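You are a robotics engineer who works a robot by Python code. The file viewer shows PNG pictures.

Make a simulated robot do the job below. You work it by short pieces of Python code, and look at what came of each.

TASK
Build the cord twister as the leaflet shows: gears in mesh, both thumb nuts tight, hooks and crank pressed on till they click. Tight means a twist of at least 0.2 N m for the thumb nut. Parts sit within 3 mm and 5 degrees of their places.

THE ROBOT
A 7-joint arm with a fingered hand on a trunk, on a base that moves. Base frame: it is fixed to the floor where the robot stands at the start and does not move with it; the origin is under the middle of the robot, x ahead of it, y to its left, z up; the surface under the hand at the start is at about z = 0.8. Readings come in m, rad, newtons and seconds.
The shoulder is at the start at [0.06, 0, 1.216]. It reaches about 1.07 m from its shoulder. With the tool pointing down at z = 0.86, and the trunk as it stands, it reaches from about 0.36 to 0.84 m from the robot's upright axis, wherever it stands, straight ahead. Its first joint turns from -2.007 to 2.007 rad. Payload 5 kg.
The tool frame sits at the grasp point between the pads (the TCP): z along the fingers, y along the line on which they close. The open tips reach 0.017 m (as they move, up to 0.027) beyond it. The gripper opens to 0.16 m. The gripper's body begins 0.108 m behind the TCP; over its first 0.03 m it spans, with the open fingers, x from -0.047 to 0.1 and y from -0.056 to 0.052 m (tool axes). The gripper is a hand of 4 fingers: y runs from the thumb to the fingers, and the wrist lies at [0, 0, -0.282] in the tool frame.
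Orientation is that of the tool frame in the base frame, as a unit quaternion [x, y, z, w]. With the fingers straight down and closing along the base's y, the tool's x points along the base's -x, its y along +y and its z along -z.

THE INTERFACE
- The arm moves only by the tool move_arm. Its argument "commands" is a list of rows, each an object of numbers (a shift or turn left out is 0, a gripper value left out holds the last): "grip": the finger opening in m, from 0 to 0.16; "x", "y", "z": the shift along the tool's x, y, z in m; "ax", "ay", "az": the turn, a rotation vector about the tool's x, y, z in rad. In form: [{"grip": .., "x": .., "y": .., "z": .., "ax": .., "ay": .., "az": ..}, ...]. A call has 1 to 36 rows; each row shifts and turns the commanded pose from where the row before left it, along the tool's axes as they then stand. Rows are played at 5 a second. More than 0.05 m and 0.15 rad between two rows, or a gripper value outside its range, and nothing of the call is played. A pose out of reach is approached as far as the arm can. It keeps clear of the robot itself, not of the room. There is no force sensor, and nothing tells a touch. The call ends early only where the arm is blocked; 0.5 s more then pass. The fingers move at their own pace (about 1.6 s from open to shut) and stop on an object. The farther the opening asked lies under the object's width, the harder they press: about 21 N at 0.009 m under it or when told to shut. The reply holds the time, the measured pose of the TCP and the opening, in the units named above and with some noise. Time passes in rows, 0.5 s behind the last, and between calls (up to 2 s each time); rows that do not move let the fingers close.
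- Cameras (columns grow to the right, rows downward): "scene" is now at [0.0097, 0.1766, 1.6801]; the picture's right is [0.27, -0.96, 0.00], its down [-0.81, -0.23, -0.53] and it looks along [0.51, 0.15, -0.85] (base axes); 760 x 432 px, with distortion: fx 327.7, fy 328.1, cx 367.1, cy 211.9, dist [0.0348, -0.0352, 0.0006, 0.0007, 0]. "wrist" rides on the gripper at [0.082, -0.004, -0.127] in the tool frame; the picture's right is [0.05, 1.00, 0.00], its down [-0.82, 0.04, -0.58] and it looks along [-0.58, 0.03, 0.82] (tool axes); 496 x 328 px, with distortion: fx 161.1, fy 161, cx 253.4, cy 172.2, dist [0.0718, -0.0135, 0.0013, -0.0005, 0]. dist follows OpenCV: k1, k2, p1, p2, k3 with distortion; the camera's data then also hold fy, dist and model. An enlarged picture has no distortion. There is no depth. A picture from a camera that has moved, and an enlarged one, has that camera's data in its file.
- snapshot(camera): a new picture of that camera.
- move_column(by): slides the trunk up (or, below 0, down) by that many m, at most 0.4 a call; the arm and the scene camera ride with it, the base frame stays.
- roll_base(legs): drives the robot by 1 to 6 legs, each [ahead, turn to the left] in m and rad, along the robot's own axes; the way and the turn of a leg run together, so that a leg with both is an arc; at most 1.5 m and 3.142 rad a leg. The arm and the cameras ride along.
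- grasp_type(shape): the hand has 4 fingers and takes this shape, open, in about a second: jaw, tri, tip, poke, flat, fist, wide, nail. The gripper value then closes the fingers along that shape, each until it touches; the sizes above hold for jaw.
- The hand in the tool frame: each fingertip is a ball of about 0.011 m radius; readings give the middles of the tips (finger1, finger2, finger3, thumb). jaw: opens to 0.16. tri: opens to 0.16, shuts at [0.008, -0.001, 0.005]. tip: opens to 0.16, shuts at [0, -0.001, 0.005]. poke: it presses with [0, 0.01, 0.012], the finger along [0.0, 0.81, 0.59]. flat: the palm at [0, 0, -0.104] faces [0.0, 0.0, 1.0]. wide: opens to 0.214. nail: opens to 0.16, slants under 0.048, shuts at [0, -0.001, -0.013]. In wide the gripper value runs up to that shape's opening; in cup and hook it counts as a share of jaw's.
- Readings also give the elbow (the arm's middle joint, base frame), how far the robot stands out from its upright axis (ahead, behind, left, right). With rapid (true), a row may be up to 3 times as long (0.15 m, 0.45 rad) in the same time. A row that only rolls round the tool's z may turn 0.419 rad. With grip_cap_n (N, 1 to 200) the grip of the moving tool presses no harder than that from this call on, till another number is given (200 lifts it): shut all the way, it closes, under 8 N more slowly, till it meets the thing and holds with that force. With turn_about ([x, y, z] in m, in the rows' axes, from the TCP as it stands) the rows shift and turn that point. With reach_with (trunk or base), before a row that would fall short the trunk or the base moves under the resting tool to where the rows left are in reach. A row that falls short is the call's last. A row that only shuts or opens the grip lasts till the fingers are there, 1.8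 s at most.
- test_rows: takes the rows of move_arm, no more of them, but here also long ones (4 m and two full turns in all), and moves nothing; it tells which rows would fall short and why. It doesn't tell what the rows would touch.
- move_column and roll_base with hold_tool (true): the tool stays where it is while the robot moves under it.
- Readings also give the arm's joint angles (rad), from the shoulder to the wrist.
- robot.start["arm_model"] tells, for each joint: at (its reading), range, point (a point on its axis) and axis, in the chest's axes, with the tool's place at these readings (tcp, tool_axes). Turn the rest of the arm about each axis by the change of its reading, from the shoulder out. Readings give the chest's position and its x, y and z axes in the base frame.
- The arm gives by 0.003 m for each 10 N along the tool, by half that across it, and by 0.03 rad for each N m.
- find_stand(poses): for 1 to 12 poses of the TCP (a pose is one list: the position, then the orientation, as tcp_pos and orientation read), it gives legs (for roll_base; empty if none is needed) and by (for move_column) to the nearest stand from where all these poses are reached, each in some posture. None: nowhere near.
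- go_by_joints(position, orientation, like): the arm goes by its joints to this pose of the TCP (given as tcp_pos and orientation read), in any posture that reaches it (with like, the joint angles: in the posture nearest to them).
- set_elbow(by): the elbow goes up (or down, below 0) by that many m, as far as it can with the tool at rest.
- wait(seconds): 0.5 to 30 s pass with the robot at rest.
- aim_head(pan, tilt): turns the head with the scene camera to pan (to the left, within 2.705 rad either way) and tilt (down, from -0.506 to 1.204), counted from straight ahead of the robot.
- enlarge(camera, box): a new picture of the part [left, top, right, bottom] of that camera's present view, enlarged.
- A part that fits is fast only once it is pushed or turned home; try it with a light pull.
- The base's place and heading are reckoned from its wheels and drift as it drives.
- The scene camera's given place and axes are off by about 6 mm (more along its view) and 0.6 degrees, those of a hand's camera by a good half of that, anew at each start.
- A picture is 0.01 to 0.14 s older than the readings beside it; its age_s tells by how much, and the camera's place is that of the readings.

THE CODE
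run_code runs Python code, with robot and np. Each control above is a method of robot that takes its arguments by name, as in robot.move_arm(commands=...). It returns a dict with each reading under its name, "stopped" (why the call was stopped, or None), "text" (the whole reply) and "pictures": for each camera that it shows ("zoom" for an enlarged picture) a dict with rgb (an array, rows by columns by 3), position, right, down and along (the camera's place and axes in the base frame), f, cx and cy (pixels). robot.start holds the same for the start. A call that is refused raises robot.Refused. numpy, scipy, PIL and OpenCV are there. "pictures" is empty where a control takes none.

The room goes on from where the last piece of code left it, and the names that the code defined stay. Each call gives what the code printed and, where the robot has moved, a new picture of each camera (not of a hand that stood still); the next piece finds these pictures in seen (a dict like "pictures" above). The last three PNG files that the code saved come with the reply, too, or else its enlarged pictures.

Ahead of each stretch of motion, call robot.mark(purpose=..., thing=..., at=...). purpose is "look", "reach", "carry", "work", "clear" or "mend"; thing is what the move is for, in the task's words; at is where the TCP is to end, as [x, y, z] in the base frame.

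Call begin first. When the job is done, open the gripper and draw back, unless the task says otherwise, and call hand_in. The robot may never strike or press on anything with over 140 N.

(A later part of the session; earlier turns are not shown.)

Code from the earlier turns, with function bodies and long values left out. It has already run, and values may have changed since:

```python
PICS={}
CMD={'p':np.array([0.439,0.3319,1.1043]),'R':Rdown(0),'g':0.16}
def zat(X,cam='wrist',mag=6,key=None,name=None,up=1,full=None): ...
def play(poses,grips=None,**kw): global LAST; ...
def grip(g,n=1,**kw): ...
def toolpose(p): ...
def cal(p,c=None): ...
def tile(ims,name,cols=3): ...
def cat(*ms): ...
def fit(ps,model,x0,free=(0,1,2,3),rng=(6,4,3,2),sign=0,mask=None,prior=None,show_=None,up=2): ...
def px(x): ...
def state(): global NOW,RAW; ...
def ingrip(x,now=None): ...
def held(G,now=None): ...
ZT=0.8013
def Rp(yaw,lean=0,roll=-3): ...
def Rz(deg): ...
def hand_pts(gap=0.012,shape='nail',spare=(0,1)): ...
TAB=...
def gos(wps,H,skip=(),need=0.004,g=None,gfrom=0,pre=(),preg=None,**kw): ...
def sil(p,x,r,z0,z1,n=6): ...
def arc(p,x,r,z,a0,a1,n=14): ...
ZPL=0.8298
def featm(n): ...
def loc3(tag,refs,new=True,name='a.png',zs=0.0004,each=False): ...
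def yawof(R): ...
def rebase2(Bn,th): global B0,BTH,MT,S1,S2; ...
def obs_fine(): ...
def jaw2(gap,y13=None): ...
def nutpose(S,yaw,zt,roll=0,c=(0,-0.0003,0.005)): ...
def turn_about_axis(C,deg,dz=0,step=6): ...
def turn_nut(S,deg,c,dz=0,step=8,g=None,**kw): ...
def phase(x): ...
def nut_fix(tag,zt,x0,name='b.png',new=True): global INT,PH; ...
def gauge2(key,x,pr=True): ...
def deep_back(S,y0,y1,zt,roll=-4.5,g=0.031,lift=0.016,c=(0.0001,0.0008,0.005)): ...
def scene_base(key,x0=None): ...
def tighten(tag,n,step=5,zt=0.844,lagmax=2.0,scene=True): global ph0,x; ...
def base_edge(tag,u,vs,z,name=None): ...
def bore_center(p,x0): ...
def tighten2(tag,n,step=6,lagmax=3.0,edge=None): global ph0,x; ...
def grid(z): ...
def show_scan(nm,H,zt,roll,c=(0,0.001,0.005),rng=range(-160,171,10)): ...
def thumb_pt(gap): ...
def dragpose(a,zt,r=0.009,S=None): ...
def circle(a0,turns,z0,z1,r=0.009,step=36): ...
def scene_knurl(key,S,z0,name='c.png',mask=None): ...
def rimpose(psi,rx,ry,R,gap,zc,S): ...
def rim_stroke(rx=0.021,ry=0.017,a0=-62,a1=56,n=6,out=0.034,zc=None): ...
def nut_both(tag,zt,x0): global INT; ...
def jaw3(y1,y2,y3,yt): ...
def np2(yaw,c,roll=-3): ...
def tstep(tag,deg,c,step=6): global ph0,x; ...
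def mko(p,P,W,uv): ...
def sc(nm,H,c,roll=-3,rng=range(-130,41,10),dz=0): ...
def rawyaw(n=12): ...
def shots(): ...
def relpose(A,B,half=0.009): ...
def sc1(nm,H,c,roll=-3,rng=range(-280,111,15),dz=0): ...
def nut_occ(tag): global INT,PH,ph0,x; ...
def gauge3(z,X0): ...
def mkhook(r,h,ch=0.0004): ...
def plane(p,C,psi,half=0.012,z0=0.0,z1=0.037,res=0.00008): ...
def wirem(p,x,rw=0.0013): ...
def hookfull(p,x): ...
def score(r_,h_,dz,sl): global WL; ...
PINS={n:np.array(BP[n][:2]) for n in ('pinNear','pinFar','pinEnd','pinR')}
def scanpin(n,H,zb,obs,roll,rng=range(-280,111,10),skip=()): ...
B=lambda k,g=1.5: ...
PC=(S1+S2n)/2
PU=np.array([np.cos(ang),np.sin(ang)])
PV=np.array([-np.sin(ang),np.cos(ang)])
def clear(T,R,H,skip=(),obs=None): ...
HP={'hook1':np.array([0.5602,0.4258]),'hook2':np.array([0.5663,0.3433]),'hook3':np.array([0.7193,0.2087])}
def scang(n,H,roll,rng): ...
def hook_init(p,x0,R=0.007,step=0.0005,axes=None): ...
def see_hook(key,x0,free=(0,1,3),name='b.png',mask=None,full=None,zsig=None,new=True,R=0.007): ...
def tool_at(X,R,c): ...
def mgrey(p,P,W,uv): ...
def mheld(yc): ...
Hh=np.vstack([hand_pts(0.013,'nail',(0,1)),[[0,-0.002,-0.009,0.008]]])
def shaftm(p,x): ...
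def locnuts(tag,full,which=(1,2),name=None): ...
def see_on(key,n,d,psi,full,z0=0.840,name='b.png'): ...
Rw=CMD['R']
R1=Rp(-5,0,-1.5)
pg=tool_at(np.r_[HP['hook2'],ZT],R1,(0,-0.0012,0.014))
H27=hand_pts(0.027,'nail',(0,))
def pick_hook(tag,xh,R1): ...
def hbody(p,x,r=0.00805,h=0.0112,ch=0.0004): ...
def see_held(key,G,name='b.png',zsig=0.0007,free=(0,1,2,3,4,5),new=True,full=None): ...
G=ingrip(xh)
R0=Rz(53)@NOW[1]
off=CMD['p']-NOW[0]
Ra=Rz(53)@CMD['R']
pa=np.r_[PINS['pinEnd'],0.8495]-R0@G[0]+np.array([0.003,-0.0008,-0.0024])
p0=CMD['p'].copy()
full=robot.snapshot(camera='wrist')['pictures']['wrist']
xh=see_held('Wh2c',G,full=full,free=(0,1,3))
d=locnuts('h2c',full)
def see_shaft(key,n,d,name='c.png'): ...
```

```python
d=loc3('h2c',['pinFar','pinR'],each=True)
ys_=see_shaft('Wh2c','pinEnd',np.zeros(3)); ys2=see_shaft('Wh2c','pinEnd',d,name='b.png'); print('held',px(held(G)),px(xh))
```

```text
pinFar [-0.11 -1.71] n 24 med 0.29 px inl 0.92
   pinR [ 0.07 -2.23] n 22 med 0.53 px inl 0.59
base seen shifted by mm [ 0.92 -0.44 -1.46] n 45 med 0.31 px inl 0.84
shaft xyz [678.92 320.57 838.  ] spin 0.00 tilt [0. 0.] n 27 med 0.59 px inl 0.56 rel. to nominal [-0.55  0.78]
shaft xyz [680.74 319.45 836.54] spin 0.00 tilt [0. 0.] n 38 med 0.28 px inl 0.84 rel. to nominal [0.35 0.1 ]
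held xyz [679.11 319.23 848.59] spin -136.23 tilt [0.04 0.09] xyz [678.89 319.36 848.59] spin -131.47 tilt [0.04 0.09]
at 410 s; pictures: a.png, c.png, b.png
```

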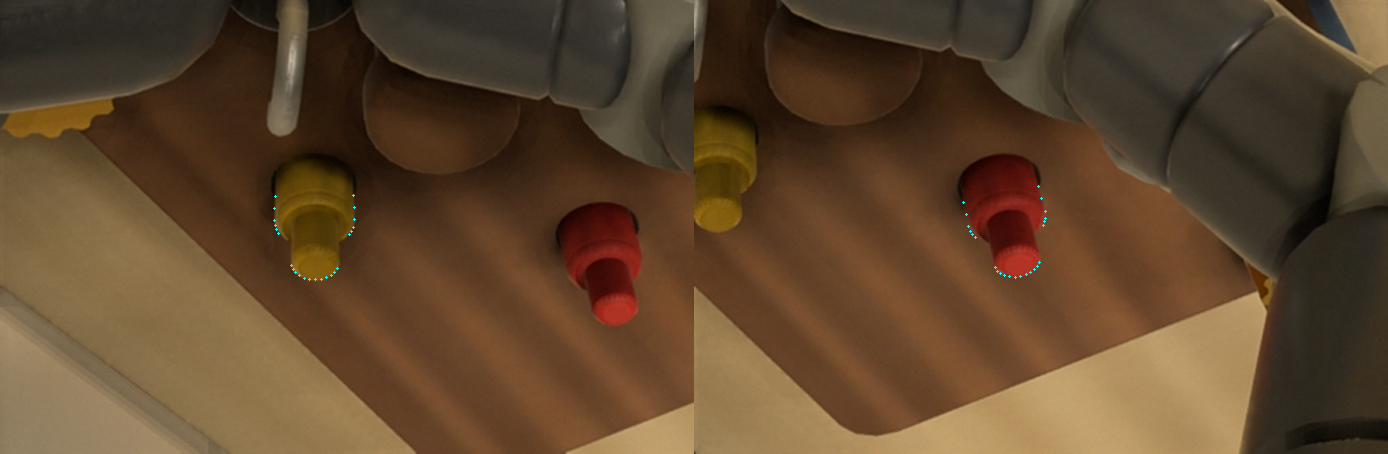

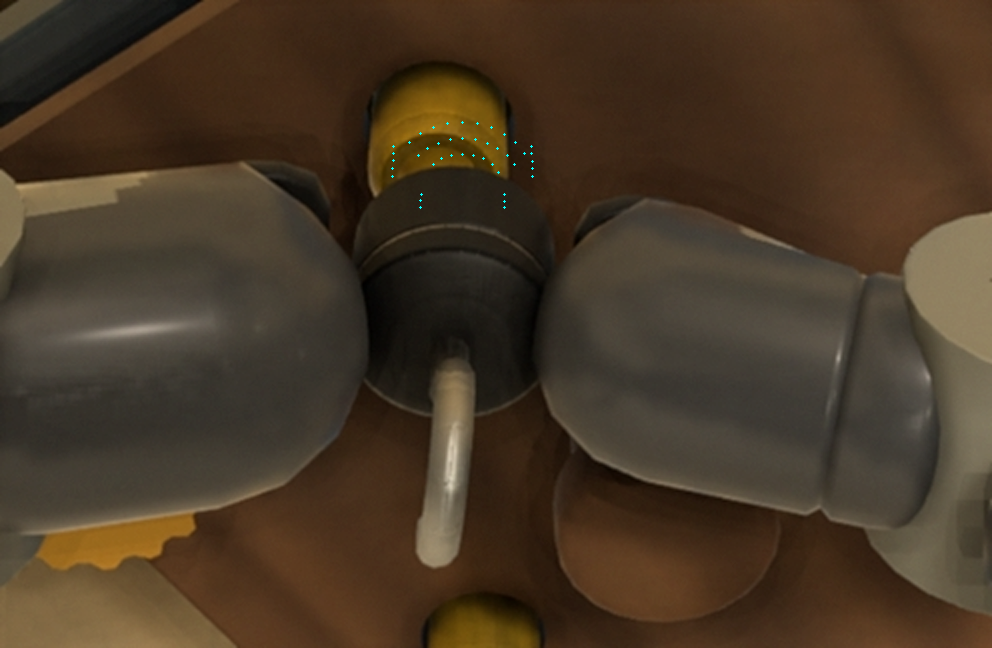

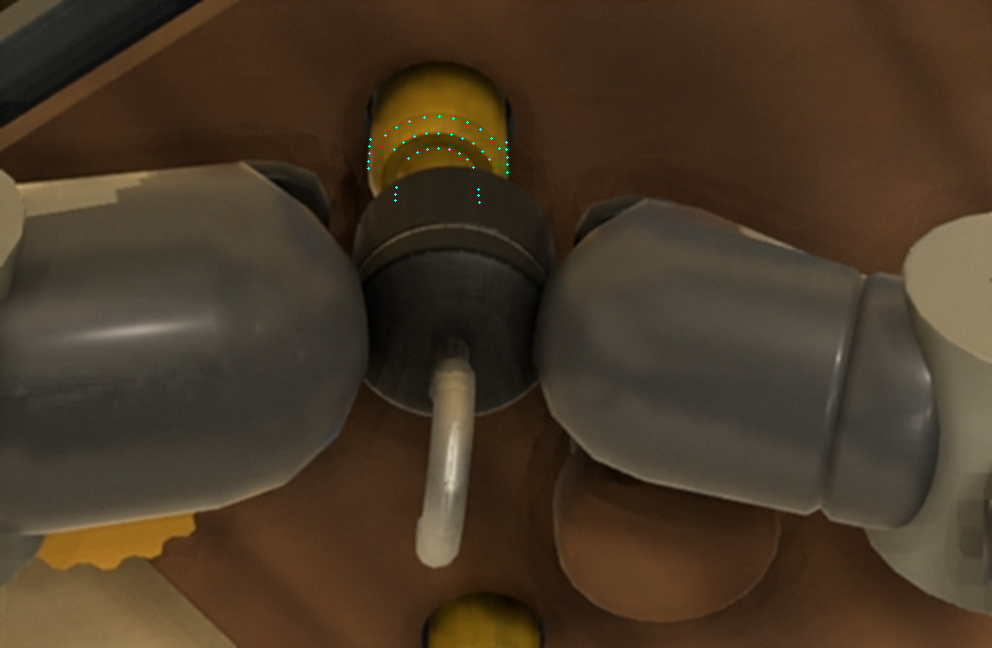

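```python
p0=CMD['p'].copy(); R0=CMD['R']; dxy=np.array([0.0014,-0.0002,0])
play([(p0+dxy+[0,0,-dz],R0) for dz in (0.001,0.0033,0.006,0.0088)])
full=robot.snapshot(camera='wrist')['pictures']['wrist']
xh=see_held('Wh2d',G,full=full,zsig=0.0003,free=(0,1,3,4,5))
```

```text
t 411.4 tcp [0.6788, 0.3213, 0.8418] yaw 47.80 zax [-0.0233  0.0181] open 0.012 stopped None
  q [-0.216, 1.204, 0.487, 1.101, -0.834, 1.131, -1.983] tips [[0.0303, 0.112, -0.0049], [0.0003, 0.0149, -0.0112], [-0.0297, 0.1115, -0.0038], [0.0001, -0.0207, -0.0142]]
  cmd [0.6817 0.3199 0.8376]  cam-cmd [-3.7  0.6  3.9] read-cmd [-2.9  1.4  4.2] rot err [ 0.07  0.16 -0.12] chest z 1.2152
Wh2d xyz [680.64 319.26 841.13] spin -135.80 tilt [-1.08  3.16] n 53 med 0.39 px inl 0.91 in tool [ 0.16 -1.83 -0.77]
at 411 s; pictures: scene, wrist, b.png
```

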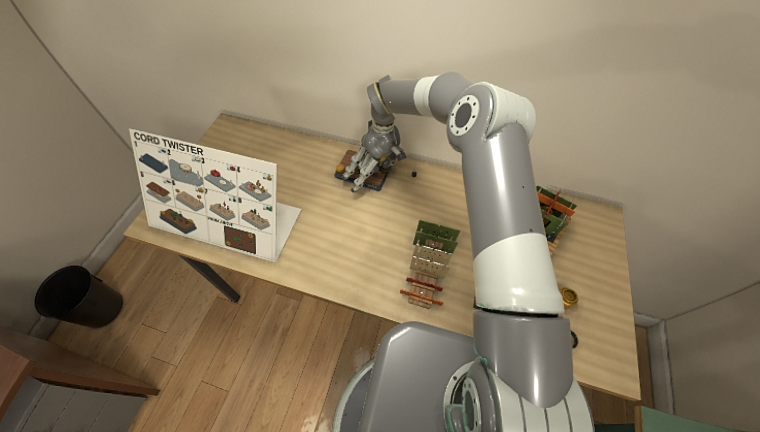

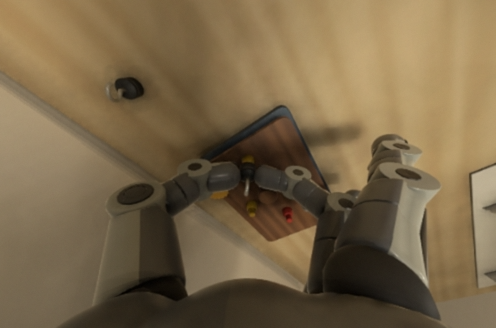

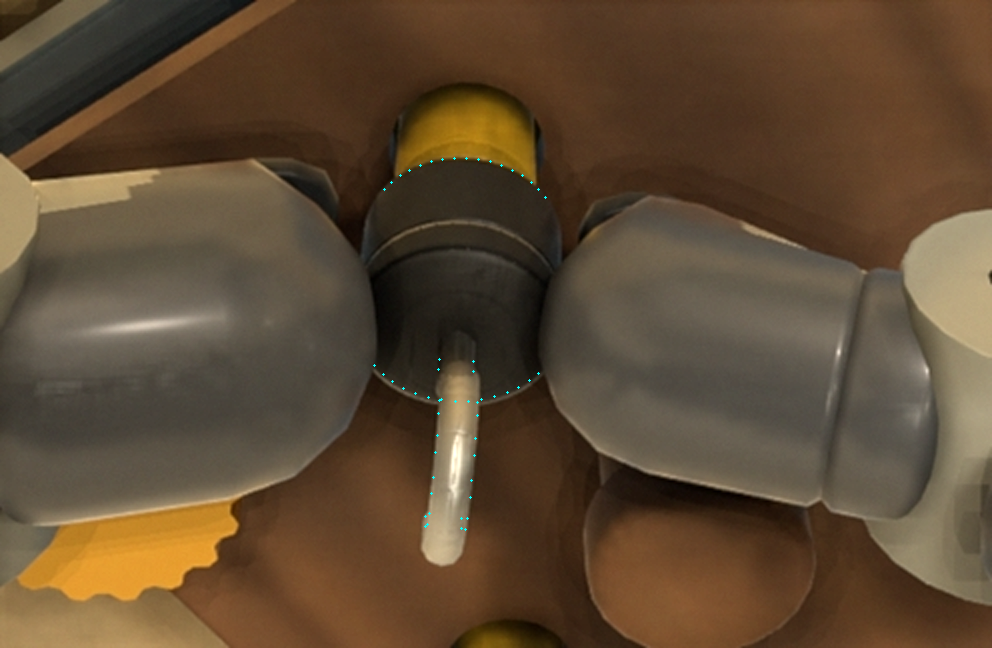

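```python
p0=CMD['p'].copy(); R0=CMD['R']; off=np.array([0.0035,-0.0009,-0.0028])
Rw=Rp(45,0,-1.5); pd=p0+[-0.0004,-0.0004,-0.0025]
pw=np.r_[0.6803,0.3190,0.8562]-Rw@np.array([0,-0.0020,-0.001])+off; print(pd,pw)
play([(pd,R0),(pd,R0),(pd+[0,0,0.006],R0),((pd+pw)/2+[0,0,0.005],Rp(47,0,-1.5)),(pw,Rw)],[None,0.022,0.022,0.022,0.022])
full=robot.snapshot(camera='wrist')['pictures']['wrist']
d=loc3('h2e',['pinFar','pinR'],name=None); d=d+np.array([-0.0005,-0.0005,0.001])
xh=see_on('Wh2e','pinEnd',d,-136,full)
```

```text
[0.6813 0.3195 0.8351] [0.6824 0.3195 0.8525]
t 413.3 tcp [0.679, 0.3193, 0.8554] yaw 44.92 zax [-0.0218  0.0213] open 0.0218 stopped None
  q [-0.213, 1.176, 0.483, 1.115, -0.822, 1.141, -1.943] tips [[0.0299, 0.1218, -0.0129], [-0.0003, 0.0211, -0.0113], [-0.0296, 0.1215, -0.013], [0.0005, -0.0234, -0.0145]]
  cmd [0.6824 0.3195 0.8525]  cam-cmd [-3.3  0.9  2.5] read-cmd [-3.4 -0.2  2.9] rot err [0.03 0.15 0.03] chest z 1.2152
base seen shifted by mm [ 0.94 -0.25 -1.5 ] n 47 med 0.30 px inl 0.79
Wh2e xyz [679.19 318.22 842.5 ] spin -136.67 tilt [0. 0.] n 54 med 0.17 px inl 0.85 | bottom above shoulder 3.15 mm, sideways -0.02 in tool [ 0.6  -0.84 13.7 ]
at 413 s; pictures: scene, wrist, b.png
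```

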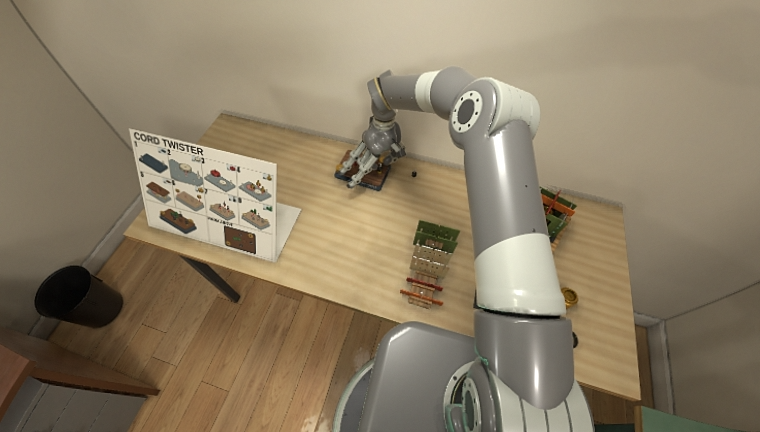

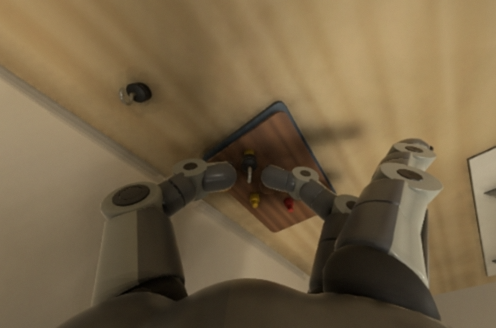

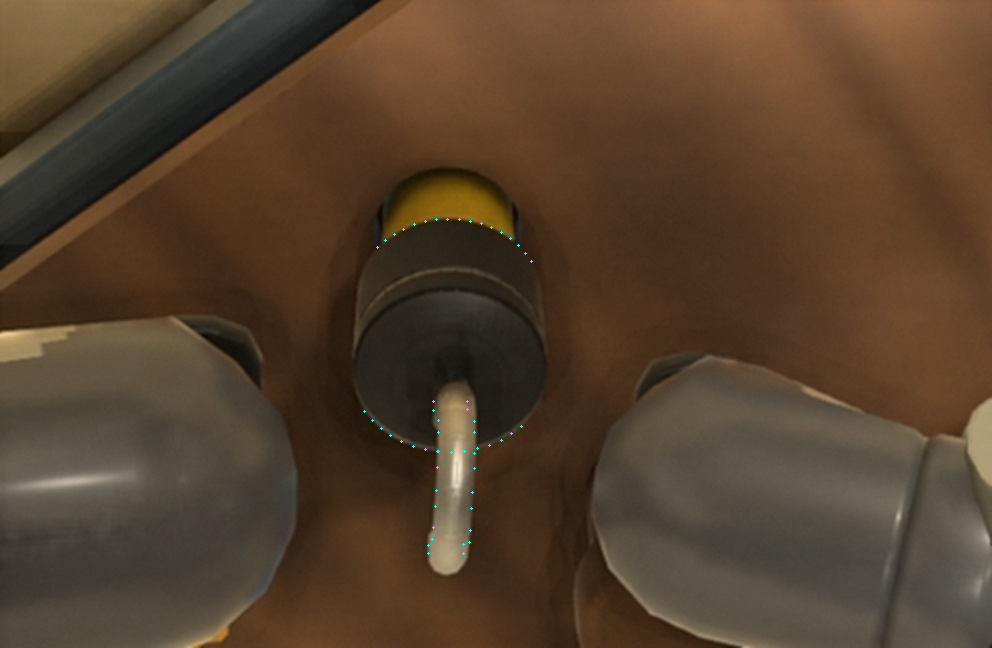

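```python
robot.mark(purpose='work',thing='hook',at=[float(v) for v in np.r_[PINS['pinEnd'],0.8505]])
HC=CMD['p']+CMD['R']@np.array([0.0006,-0.00084,0.0137]); cw=np.array([0.0003,-0.002,0.014])
def hp(yaw,dz=0): R=Rp(yaw,0,-1.5); return HC-R@cw+[0,0,dz],R
play([hp(45),hp(44),hp(44)],[0.0]*3,grip_cap_n=3)
play([hp(y_) for y_ in (50,58,66,74,81,84)]+[hp(84,-dz) for dz in (0.003,0.0065,0.010,0.013,0.015)])
full=robot.snapshot(camera='wrist')['pictures']['wrist']
d=loc3('h2f',['pinFar','pinR'],name=None); d=d+np.array([-0.0002,-0.0007,0.001])
xh=see_on('Wh2f','pinEnd',d,-96,full,z0=0.838)
z=zat(np.r_[PINS['pinEnd'],0.845],cam='scene',key='Sh2f',name='c.png',up=1.5)
```

```text
t 414.4 tcp [0.6785, 0.321, 0.8564] yaw 44.05 zax [-0.0227  0.0188] open 0.0018 stopped None
  q [-0.216, 1.175, 0.482, 1.115, -0.819, 1.141, -1.927] tips [[0.0294, 0.121, -0.012], [0.0, 0.0105, -0.0124], [-0.0303, 0.1214, -0.0125], [-0.0001, -0.0146, -0.0129]]
  cmd [0.6814 0.3202 0.8528]  cam-cmd [-3.5  1.   3.4] read-cmd [-2.9  0.8  3.6] rot err [0.1  0.17 0.15] chest z 1.2152
t 416.9 tcp [0.6774, 0.32, 0.8481] yaw 84.00 zax [-0.0238  0.0055] open 0.0018 stopped None
  q [-0.192, 1.22, 0.555, 1.086, -0.932, 1.183, -2.595] tips [[0.0304, 0.1173, -0.0078], [0.0002, 0.008, -0.0132], [-0.0299, 0.1151, -0.0063], [0.0004, -0.0132, -0.0147]]
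  cmd [0.6807 0.3192 0.8378]  cam-cmd [-3.7  0.9 10.4] read-cmd [-3.3  0.8 10.3] rot err [ 0.1  -0.08  0.12] chest z 1.2151
base seen shifted by mm [ 0.33 -0.61 -0.05] n 12 med 0.27 px inl 1.00
Wh2f xyz [679.83 318.29 836.95] spin -94.64 tilt [0. 0.] n 46 med 0.14 px inl 0.80 | bottom above shoulder -2.29 mm, sideways -0.24 in tool [ 1.2  -1.94  8.31]
at 417 s; pictures: scene, wrist, b.png, c.png
```

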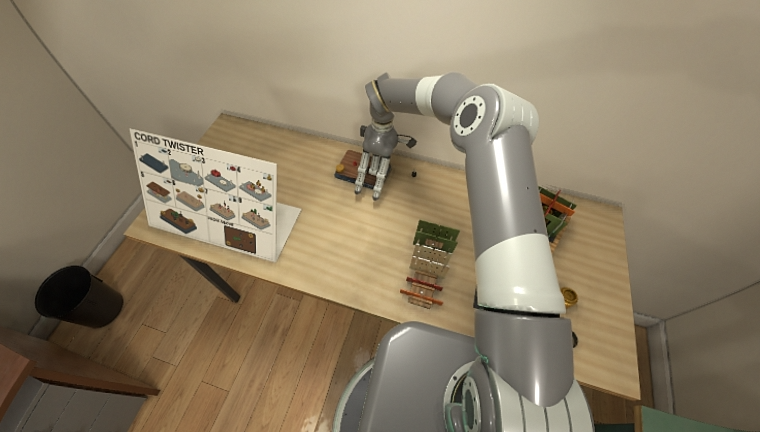

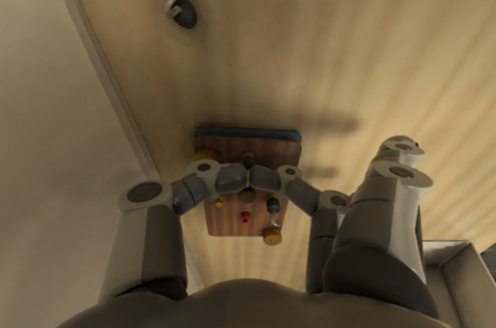

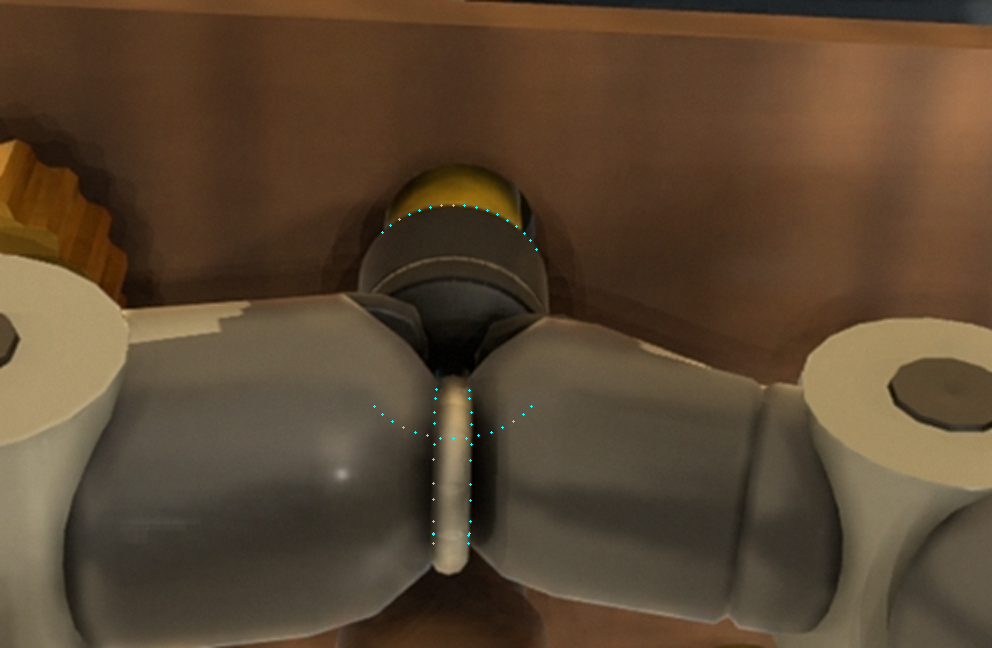

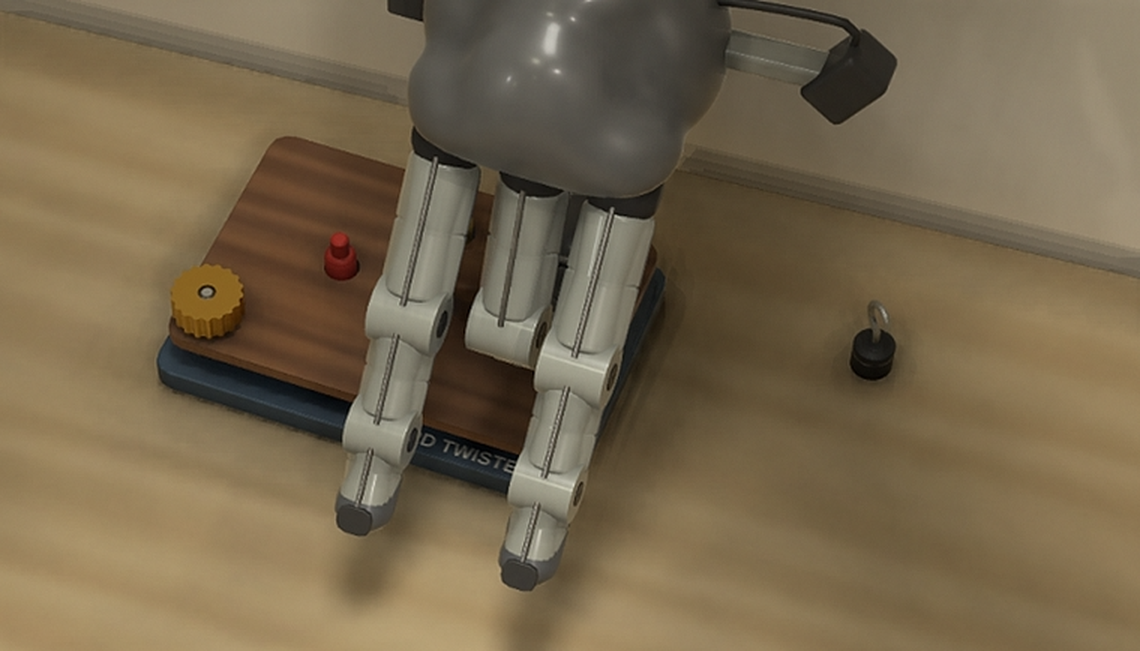

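```python
play([hp(84,dz) for dz in (-0.017,-0.017,-0.009,-0.003,0.002)],grip_cap_n=5)
full=robot.snapshot(camera='wrist')['pictures']['wrist']
d=locnuts('h2g',full,which=(1,)); print(d)
xh=see_on('Wh2g','pinEnd',d,-96,full,z0=0.839)
z=zat(np.r_[PINS['pinNear'],0.85],key='Wh2g_near',full=full); y=see_hook('Wh2g_near',np.r_[PINS['pinNear'],0.838,np.radians(144),0,0],new=False,R=0.003,name='a.png')
```

```text
t 418.3 tcp [0.6779, 0.3197, 0.8559] yaw 84.16 zax [-0.0311  0.0016] open 0.0 stopped None
  q [-0.188, 1.203, 0.555, 1.096, -0.929, 1.201, -2.602] tips [[0.0297, 0.1063, -0.0004], [-0.0007, 0.0079, -0.0107], [-0.0302, 0.1062, -0.0004], [-0.0007, -0.0135, -0.0141]]
  cmd [0.6807 0.3192 0.8548]  cam-cmd [-2.5  1.2  1.1] read-cmd [-2.8  0.5  1.1] rot err [-0.08  0.28  0.12] chest z 1.2153
nut 1 shift [1.32 0.08] phase 19.0 n 122 med 0.08 px inl 0.92 | free z [ 1.34 -0.21  0.19]
base shift [ 1.34 -0.18  0.17] n 123 med 0.09 px inl 0.91
[ 0.0013 -0.0002  0.0002]
Wh2g xyz [681.18 319.11 841.17] spin -93.97 tilt [0. 0.] n 40 med 0.27 px inl 0.85 | bottom above shoulder 2.19 mm, sideways -0.41 in tool [-0.03 -2.84 15.12]
Wh2g_near xyz [655.37 378.02 838.  ] spin 145.31 tilt [0. 0.] n 90 med 0.69 px inl 0.57 in tool [-55.51  28.76  18.35]
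at 418 s; pictures: scene, wrist, b.png, a.png
```

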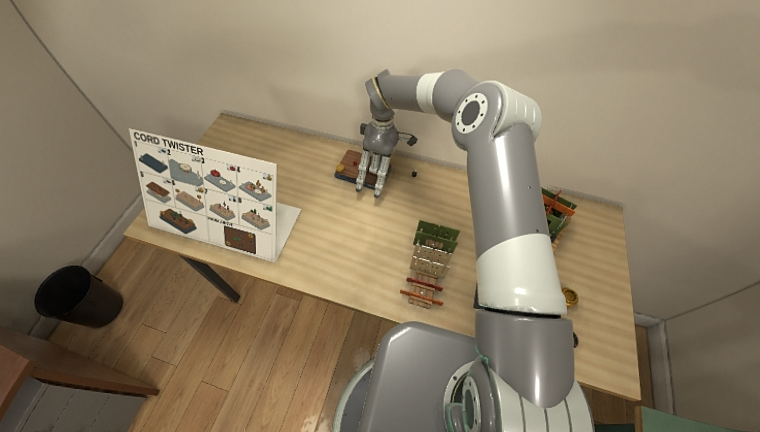

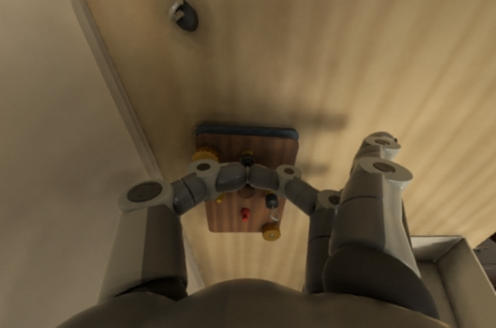

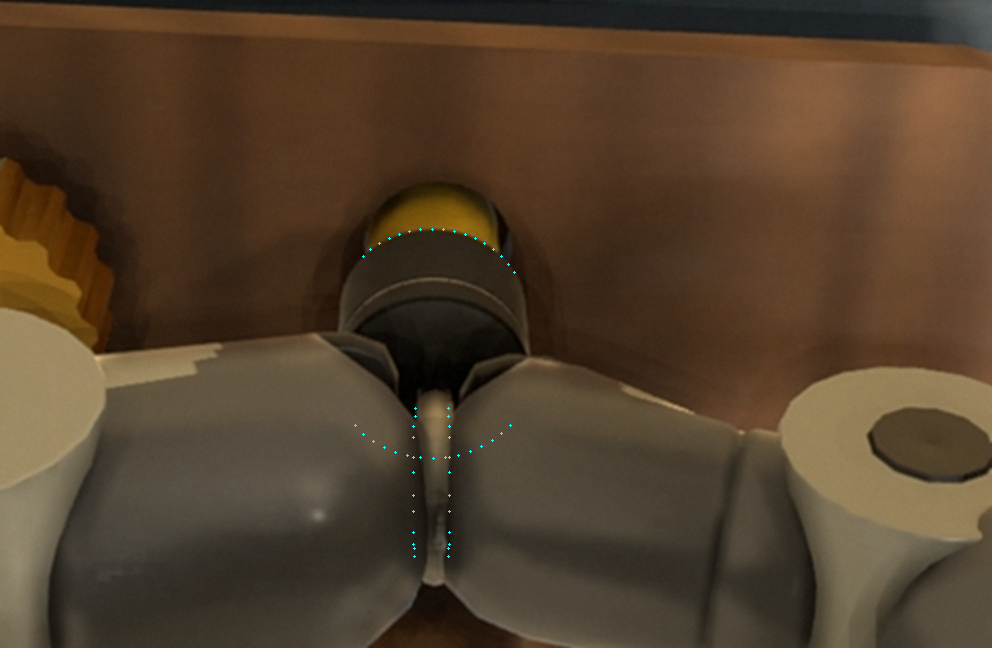

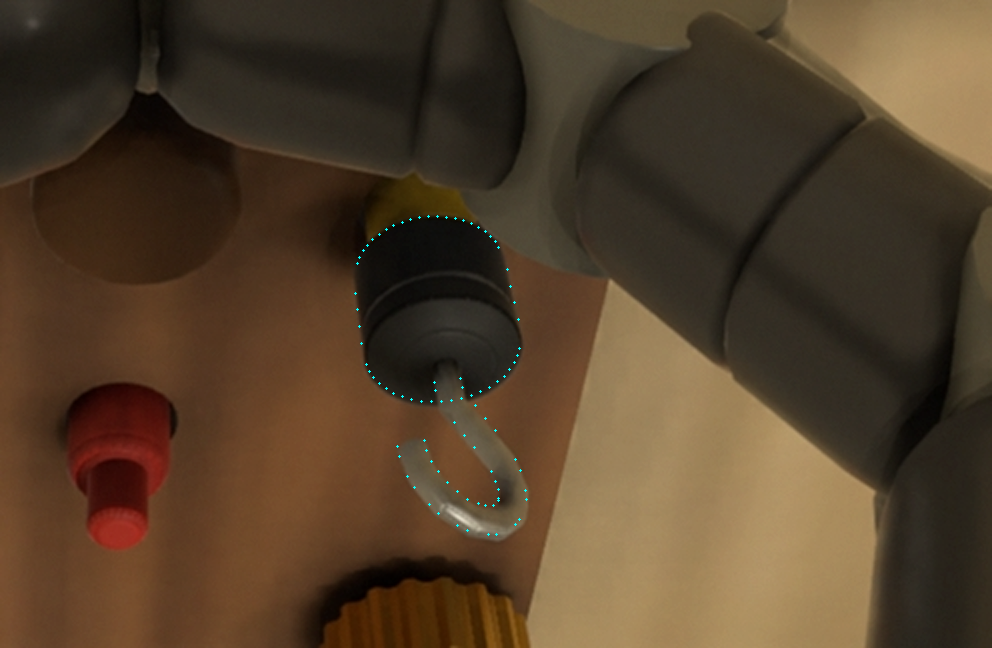

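```python
a=zat((0.668,0.349,0.85),cam='scene',key='S_h2pull',name='a.png',up=1.5)
full=robot.snapshot(camera='wrist')['pictures']['wrist']
b=zat(np.r_[PINS['pinEnd'],0.842],key='W_h2pull',full=full,name='b.png',up=2)
print(NOW)
```

```text
(array([0.6788, 0.3198, 0.8556]), array([[-0.1021, -0.9943, -0.0295],
       [-0.9948,  0.1021,  0.0018],
       [ 0.0012,  0.0296, -0.9996]]))
at 418 s; pictures: a.png, b.png
```

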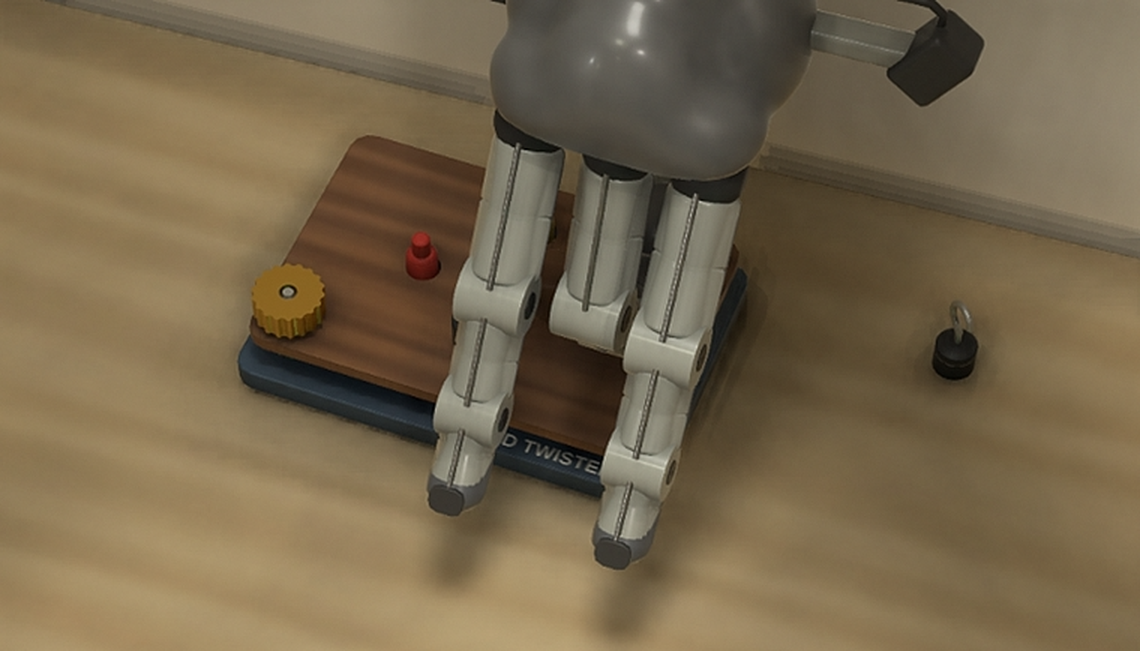

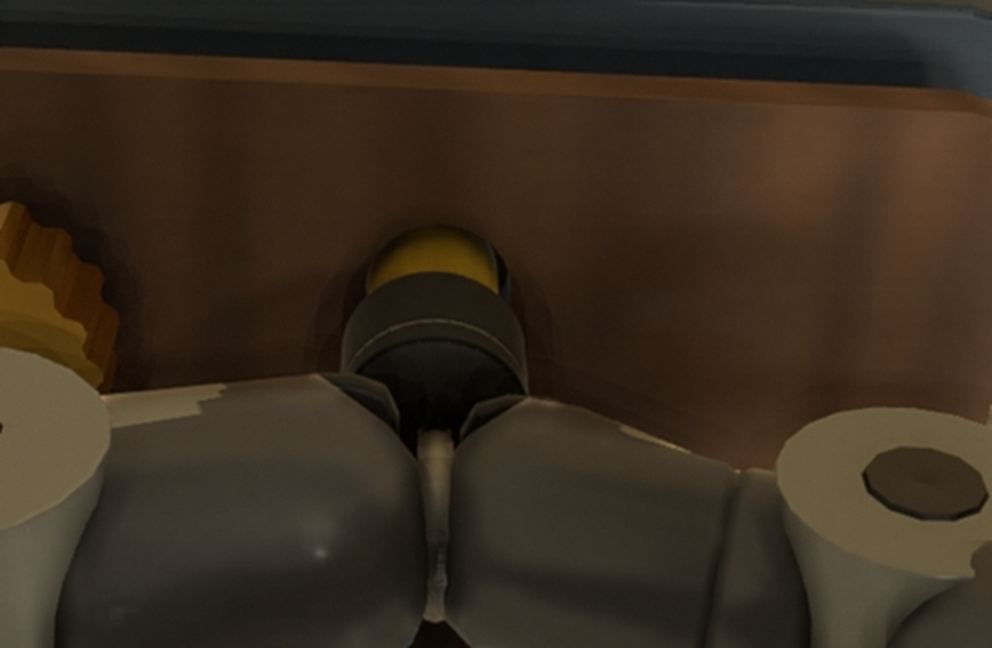

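```python
robot.mark(purpose='clear',thing='second hook',at=[0.6807,0.3192,0.8548])
grip(0.027,1,grip_cap_n=200)
full=robot.snapshot(camera='wrist')['pictures']['wrist']
b=zat(np.r_[PINS['pinEnd'],0.845],key='W_h2rel',full=full,name='a.png',up=2)
d=loc3('h2rel',['pinFar','pinR'],name=None) if False else None
d=locnuts('h2rel',full,which=(2,))
y=see_on('W_h2rel2','pinEnd',d,-94,full,z0=0.838)
```

```text
t 419.8 tcp [0.6778, 0.32, 0.857] yaw 84.16 zax [-0.0296  0.0029] open 0.0271 stopped None
  q [-0.19, 1.201, 0.557, 1.094, -0.929, 1.201, -2.602] tips [[0.0301, 0.1233, -0.0142], [-0.0002, 0.0236, -0.0118], [-0.0303, 0.1217, -0.0125], [0.0007, -0.0258, -0.0148]]
  cmd [0.6807 0.3192 0.8548]  cam-cmd [-4.1  0.7  2.2] read-cmd [-2.9  0.8  2.2] rot err [0.01 0.34 0.12] chest z 1.2154
nut 2 shift [ 0.99 -1.59] phase 19.7 n 70 med 0.20 px inl 0.89 | free z [ 1.23 -1.2  -0.76]
base shift [ 1.21 -1.24 -0.68] n 70 med 0.15 px inl 0.89
W_h2rel2 xyz [679.95 318.81 838.32] spin -96.42 tilt [0. 0.] n 49 med 0.36 px inl 0.82 | bottom above shoulder 1.36 mm, sideways 0.74 in tool [ 0.96 -2.33 17.6 ]
at 420 s; pictures: scene, wrist, a.png, b.png
```

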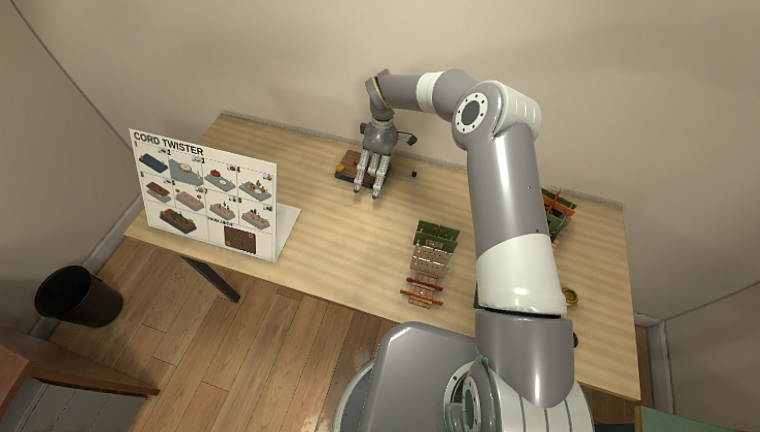

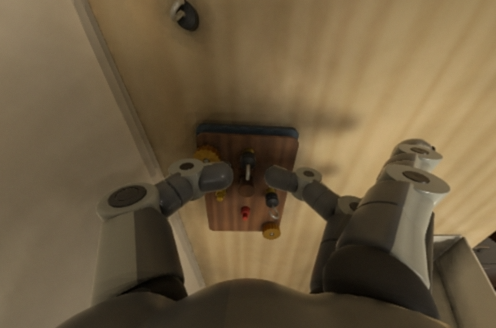

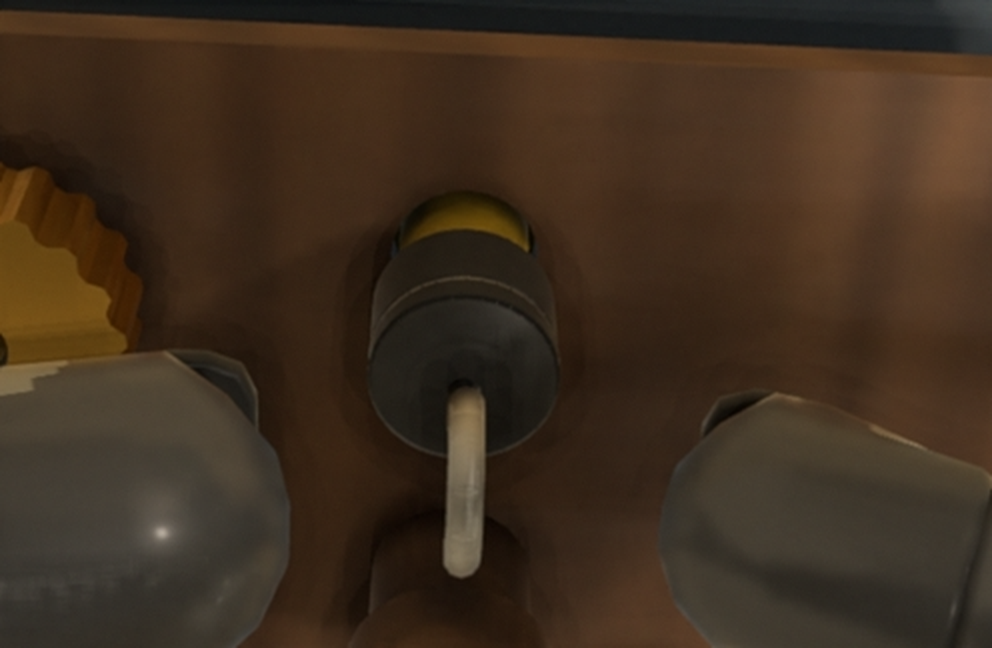

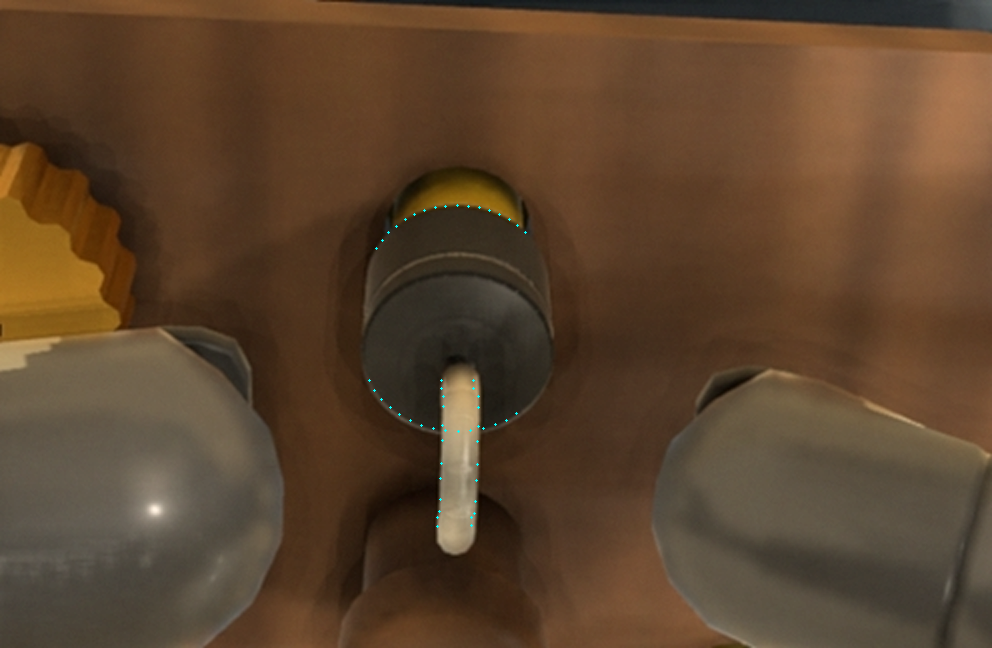

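```python
ks=list(PICS.keys()); print(ks[-40:])
for k in ks[-40:]:
    z=PICS[k]
    if 'tool' in z:
        t,R=z['tool']; print(k,t.round(4),round(yawof(R),1),round(z['f']))
```

```text
['Wh1g', 'Wh1g_n1', 'Wh1g_n2', 'Wh1h_n1', 'Wh1h_n2', 'Wh1h', 'Wh1i', 'Wh1j_n1', 'Wh1j_n2', 'Wh1j', 'Wh1k_n1', 'Wh1k_n2', 'Wh1k', 'Sh1k', 'Wh1l_n1', 'Wh1l_n2', 'Wh1l', 'Wh2a', 'Wh2b', 'Wh2c', 'Wh2c_n1', 'Wh2c_n2', 'Wh2c_pinFar', 'Wh2c_pinR', 'Wh2d', 'Wh2e_pinFar', 'Wh2e_pinR', 'Wh2e', 'Wh2f_pinFar', 'Wh2f_pinR', 'Wh2f', 'Sh2f', 'Wh2g_n1', 'Wh2g', 'Wh2g_near', 'S_h2pull', 'W_h2pull', 'W_h2rel', 'Wh2rel_n2', 'W_h2rel2']
Wh1g [0.6568 0.3797 0.8403] -24.9 969
Wh1g_n1 [0.6568 0.3797 0.8403] -24.9 959
Wh1g_n2 [0.6568 0.3797 0.8403] -24.9 969
Wh1h_n1 [0.6546 0.3773 0.854 ] -35.9 962
Wh1h_n2 [0.6546 0.3773 0.854 ] -35.9 969
Wh1h [0.6546 0.3773 0.854 ] -35.9 968
Wh1i [0.6549 0.378  0.8546] -35.9 967
Wh1j_n1 [0.6554 0.3782 0.8464] -35.8 962
Wh1j_n2 [0.6554 0.3782 0.8464] -35.8 970
Wh1j [0.6554 0.3782 0.8464] -35.8 967
Wh1k_n1 [0.6547 0.3777 0.854 ] -35.8 979
Wh1k_n2 [0.6547 0.3777 0.854 ] -35.8 967
Wh1k [0.6547 0.3777 0.854 ] -35.8 952
Wh1l_n1 [0.6544 0.3777 0.857 ] -35.8 979
Wh1l_n2 [0.6544 0.3777 0.857 ] -35.8 981
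Wh1l [0.6544 0.3777 0.857 ] -35.8 952
Wh2a [0.5662 0.3447 0.8148] -5.0 806
Wh2b [0.5656 0.3447 0.8006] -5.1 967
Wh2c [0.6769 0.3203 0.8479] 47.8 969
Wh2c_n1 [0.6769 0.3203 0.8479] 47.8 962
Wh2c_n2 [0.6769 0.3203 0.8479] 47.8 970
Wh2c_pinFar [0.6769 0.3203 0.8479] 47.8 962
Wh2c_pinR [0.6769 0.3203 0.8479] 47.8 962
Wh2d [0.6794 0.3206 0.8404] 47.8 952
Wh2e_pinFar [0.68   0.3198 0.8544] 45.0 959
Wh2e_pinR [0.68   0.3198 0.8544] 45.0 978
Wh2e [0.68   0.3198 0.8544] 45.0 969
Wh2f_pinFar [0.6782 0.3198 0.845 ] 84.1 975
Wh2f_pinR [0.6782 0.3198 0.845 ] 84.1 967
Wh2f [0.6782 0.3198 0.845 ] 84.1 952
Wh2g_n1 [0.6788 0.3198 0.8556] 84.1 974
Wh2g [0.6788 0.3198 0.8556] 84.1 967
Wh2g_near [0.6788 0.3198 0.8556] 84.1 959
W_h2pull [0.6788 0.3198 0.8556] 84.1 953
W_h2rel [0.6782 0.3197 0.8563] 84.1 968
Wh2rel_n2 [0.6782 0.3197 0.8563] 84.1 952
W_h2rel2 [0.6782 0.3197 0.8563] 84.1 970
at 420 s; pictures: none, as the robot has not moved
```

```python
TAB['hookEnd']=np.r_[PINS['pinEnd'],0.0082,0.8718]
print(H27.shape,Hh.shape)
```

```text
(98, 4) (127, 4)
at 420 s; pictures: none, as the robot has not moved
```

```python
print(Hh[-12:]*1000)
def wallc(T,R,H):
    W=T+H[:,:3]@R.T; return (0.793+0.0392*W[:,1]-W[:,0]-H[:,3]).min()
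def nowall(T,R,H,skip,obs):
    W=T+H[:,:3]@R.T; best=[]
    for k,(x,y,r,zt) in obs.items():
        if k in skip: continue
        d=np.sqrt(np.maximum(np.hypot(W[:,0]-x,W[:,1]-y)-r,0)**2+np.maximum(W[:,2]-zt,0)**2)-H[:,3]; best.append((d.min(),k))
    u=np.abs((W[:,:2]-PC)@PU); v=np.abs((W[:,:2]-PC)@PV)
    for a,b,zt in ((0.053,0.0835,ZPL),(0.058,0.088,0.813)):
        d=np.sqrt(np.maximum(u-a,0)**2+np.maximum(v-b,0)**2+np.maximum(W[:,2]-zt,0)**2)-H[:,3]; best.append((d.min(),'plate'))
    return min(best)
H27s=hand_pts(0.027,'nail',(0,1)); H16=hand_pts(0.016,'nail',(0,1)); H22=hand_pts(0.022,'nail',(0,1))
for lean in (0,-5,5,-10,10):
    o=[]
    for y in range(55,76,3):
        R=Rp(y,lean,-1.5); T=np.r_[HP['hook3'],ZT]-R@np.array([0,-0.001,-0.001]); c=nowall(T,R,H27s,('hook3',),obs_fine())
        o.append('%d: w%.1f o%.1f'%(y,wallc(T,R,H27s)*1000,c[0]*1000))
    print('grasp lean',lean,' | '.join(o))
for lean in (0,-5,5,-10,10):
    o=[]
    for y in range(35,86,5):
        R=Rp(y,lean,-1.5); T=np.r_[PINS['pinFar'],0.840]-R@np.array([0,-0.001,-0.001]); c=min(nowall(T,R,H,('hook3','pinFar','pinFar_top'),obs_fine()) for H in (H16,H22))
        o.append('%d: w%.0f o%.1f%s'%(y,wallc(T,R,H22)*1000,c[0]*1000,c[1][:5]))
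    print('place lean',lean,' | '.join(o))
```

```text
[[  86.       -4.     -131.       18.    ]
 [  87.3333   -4.     -132.3333   18.    ]
 [  88.6667   -4.     -133.6667   18.    ]
 [  90.       -4.     -135.       18.    ]
 [   0.        0.     -150.       58.    ]
 [   0.        0.     -172.       56.6667]
 [   0.        0.     -194.       55.3333]
 [   0.        0.     -216.       54.    ]
 [   0.        0.     -238.       52.6667]
 [   0.        0.     -260.       51.3333]
 [   0.        0.     -282.       50.    ]
 [   0.       -2.       -9.        8.    ]]
grasp lean 0 55: w8.0 o-11.0 | 58: w6.0 o-6.3 | 61: w4.3 o-3.1 | 64: w2.7 o1.4 | 67: w1.4 o6.9 | 70: w0.1 o13.2 | 73: w-0.9 o19.7
grasp lean -5 55: w5.4 o-11.1 | 58: w3.7 o-8.1 | 61: w2.2 o-5.9 | 64: w0.9 o-0.8 | 67: w-0.3 o4.9 | 70: w-1.3 o11.3 | 73: w-2.1 o17.9
grasp lean 5 55: w10.5 o-10.0 | 58: w8.4 o-4.9 | 61: w6.4 o-0.3 | 64: w4.6 o4.0 | 67: w3.0 o9.3 | 70: w1.6 o15.4 | 73: w0.3 o21.0
grasp lean -10 55: w0.1 o-11.2 | 58: w1.5 o-10.9 | 61: w0.2 o-7.8 | 64: w-1.0 o-2.3 | 67: w-1.9 o3.5 | 70: w-2.7 o9.7 | 73: w-3.2 o16.0
grasp lean 10 55: w13.0 o-8.4 | 58: w10.6 o-3.5 | 61: w8.5 o1.2 | 64: w6.5 o6.1 | 67: w4.6 o11.2 | 70: w3.0 o16.5 | 73: w1.5 o21.9
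place lean 0 35: w31 o1.0stud1 | 40: w29 o1.2red_t | 45: w25 o-0.4stud1 | 50: w21 o-6.1stud1 | 55: w18 o-7.9stud1 | 60: w15 o-5.2stud1 | 65: w12 o0.5stud1 | 70: w10 o-2.5hookN | 75: w8 o-5.6hookN | 80: w7 o-7.8hookN | 85: w7 o-8.3hookN
place lean -5 35: w17 o1.1red_t | 40: w18 o1.0red_t | 45: w19 o-0.6stud1 | 50: w18 o-6.3stud1 | 55: w15 o-8.4stud1 | 60: w12 o-6.5stud1 | 65: w10 o-1.0stud1 | 70: w9 o0.1hookN | 75: w7 o-3.7hookN | 80: w7 o-6.7hookN | 85: w7 o-8.3hookN
place lean 5 35: w38 o1.0stud1 | 40: w33 o1.4red_t | 45: w28 o-0.2stud1 | 50: w24 o-4.9stud1 | 55: w20 o-5.9stud1 | 60: w17 o-3.7stud1 | 65: w14 o-1.3hookN | 70: w11 o-4.9hookN | 75: w9 o-7.2hookN | 80: w8 o-8.4hookN | 85: w7 o-7.7hookN
place lean -10 35: w-2 o1.2red_t | 40: w0 o0.8red_t | 45: w3 o-0.6stud1 | 50: w6 o-7.2stud1 | 55: w9 o-10.2stud1 | 60: w10 o-8.0stud1 | 65: w8 o-2.8stud1 | 70: w7 o2.5hookN | 75: w6 o-1.5hookN | 80: w6 o-5.2hookN | 85: w6 o-7.8hookN
place lean 10 35: w41 o0.9red_t | 40: w36 o1.6red_t | 45: w31 o0.5stud1 | 50: w27 o-3.1stud1 | 55: w23 o-3.6stud1 | 60: w19 o-1.8stud1 | 65: w16 o-4.1hookN | 70: w13 o-7.0hookN | 75: w10 o-8.4hookN | 80: w9 o-8.4hookN | 85: w7 o-6.6hookN
at 420 s; pictures: none, as the robot has not moved
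```

```python
for y in range(-280,111,5):
    R=Rp(y,0,-1.5); T=np.r_[PINS['pinFar'],0.8405]-R@np.array([0,-0.001,-0.001]); c=min(nowall(T,R,H,('hook3','pinFar','pinFar_top'),obs_fine()) for H in (H16,H22))
    w=wallc(T,R,H22)
    if w>0 and c[0]>-0.001: print('%d: w%.0f o%.1f%s'%(y,w*1000,c[0]*1000,c[1][:7]),end=' | ')
```

```text
-15: w23 o1.3hookEnd | -10: w33 o0.7stud2 | -5: w33 o0.0stud2 | 0: w33 o-0.3stud2 | 5: w32 o-0.4stud2 | 10: w32 o-0.3stud2 | 15: w32 o-0.4stud1 | 35: w31 o1.1stud1 | 40: w29 o1.7red_top | 45: w25 o-0.3stud1 | 65: w12 o0.8stud1 |
at 420 s; pictures: none, as the robot has not moved
```

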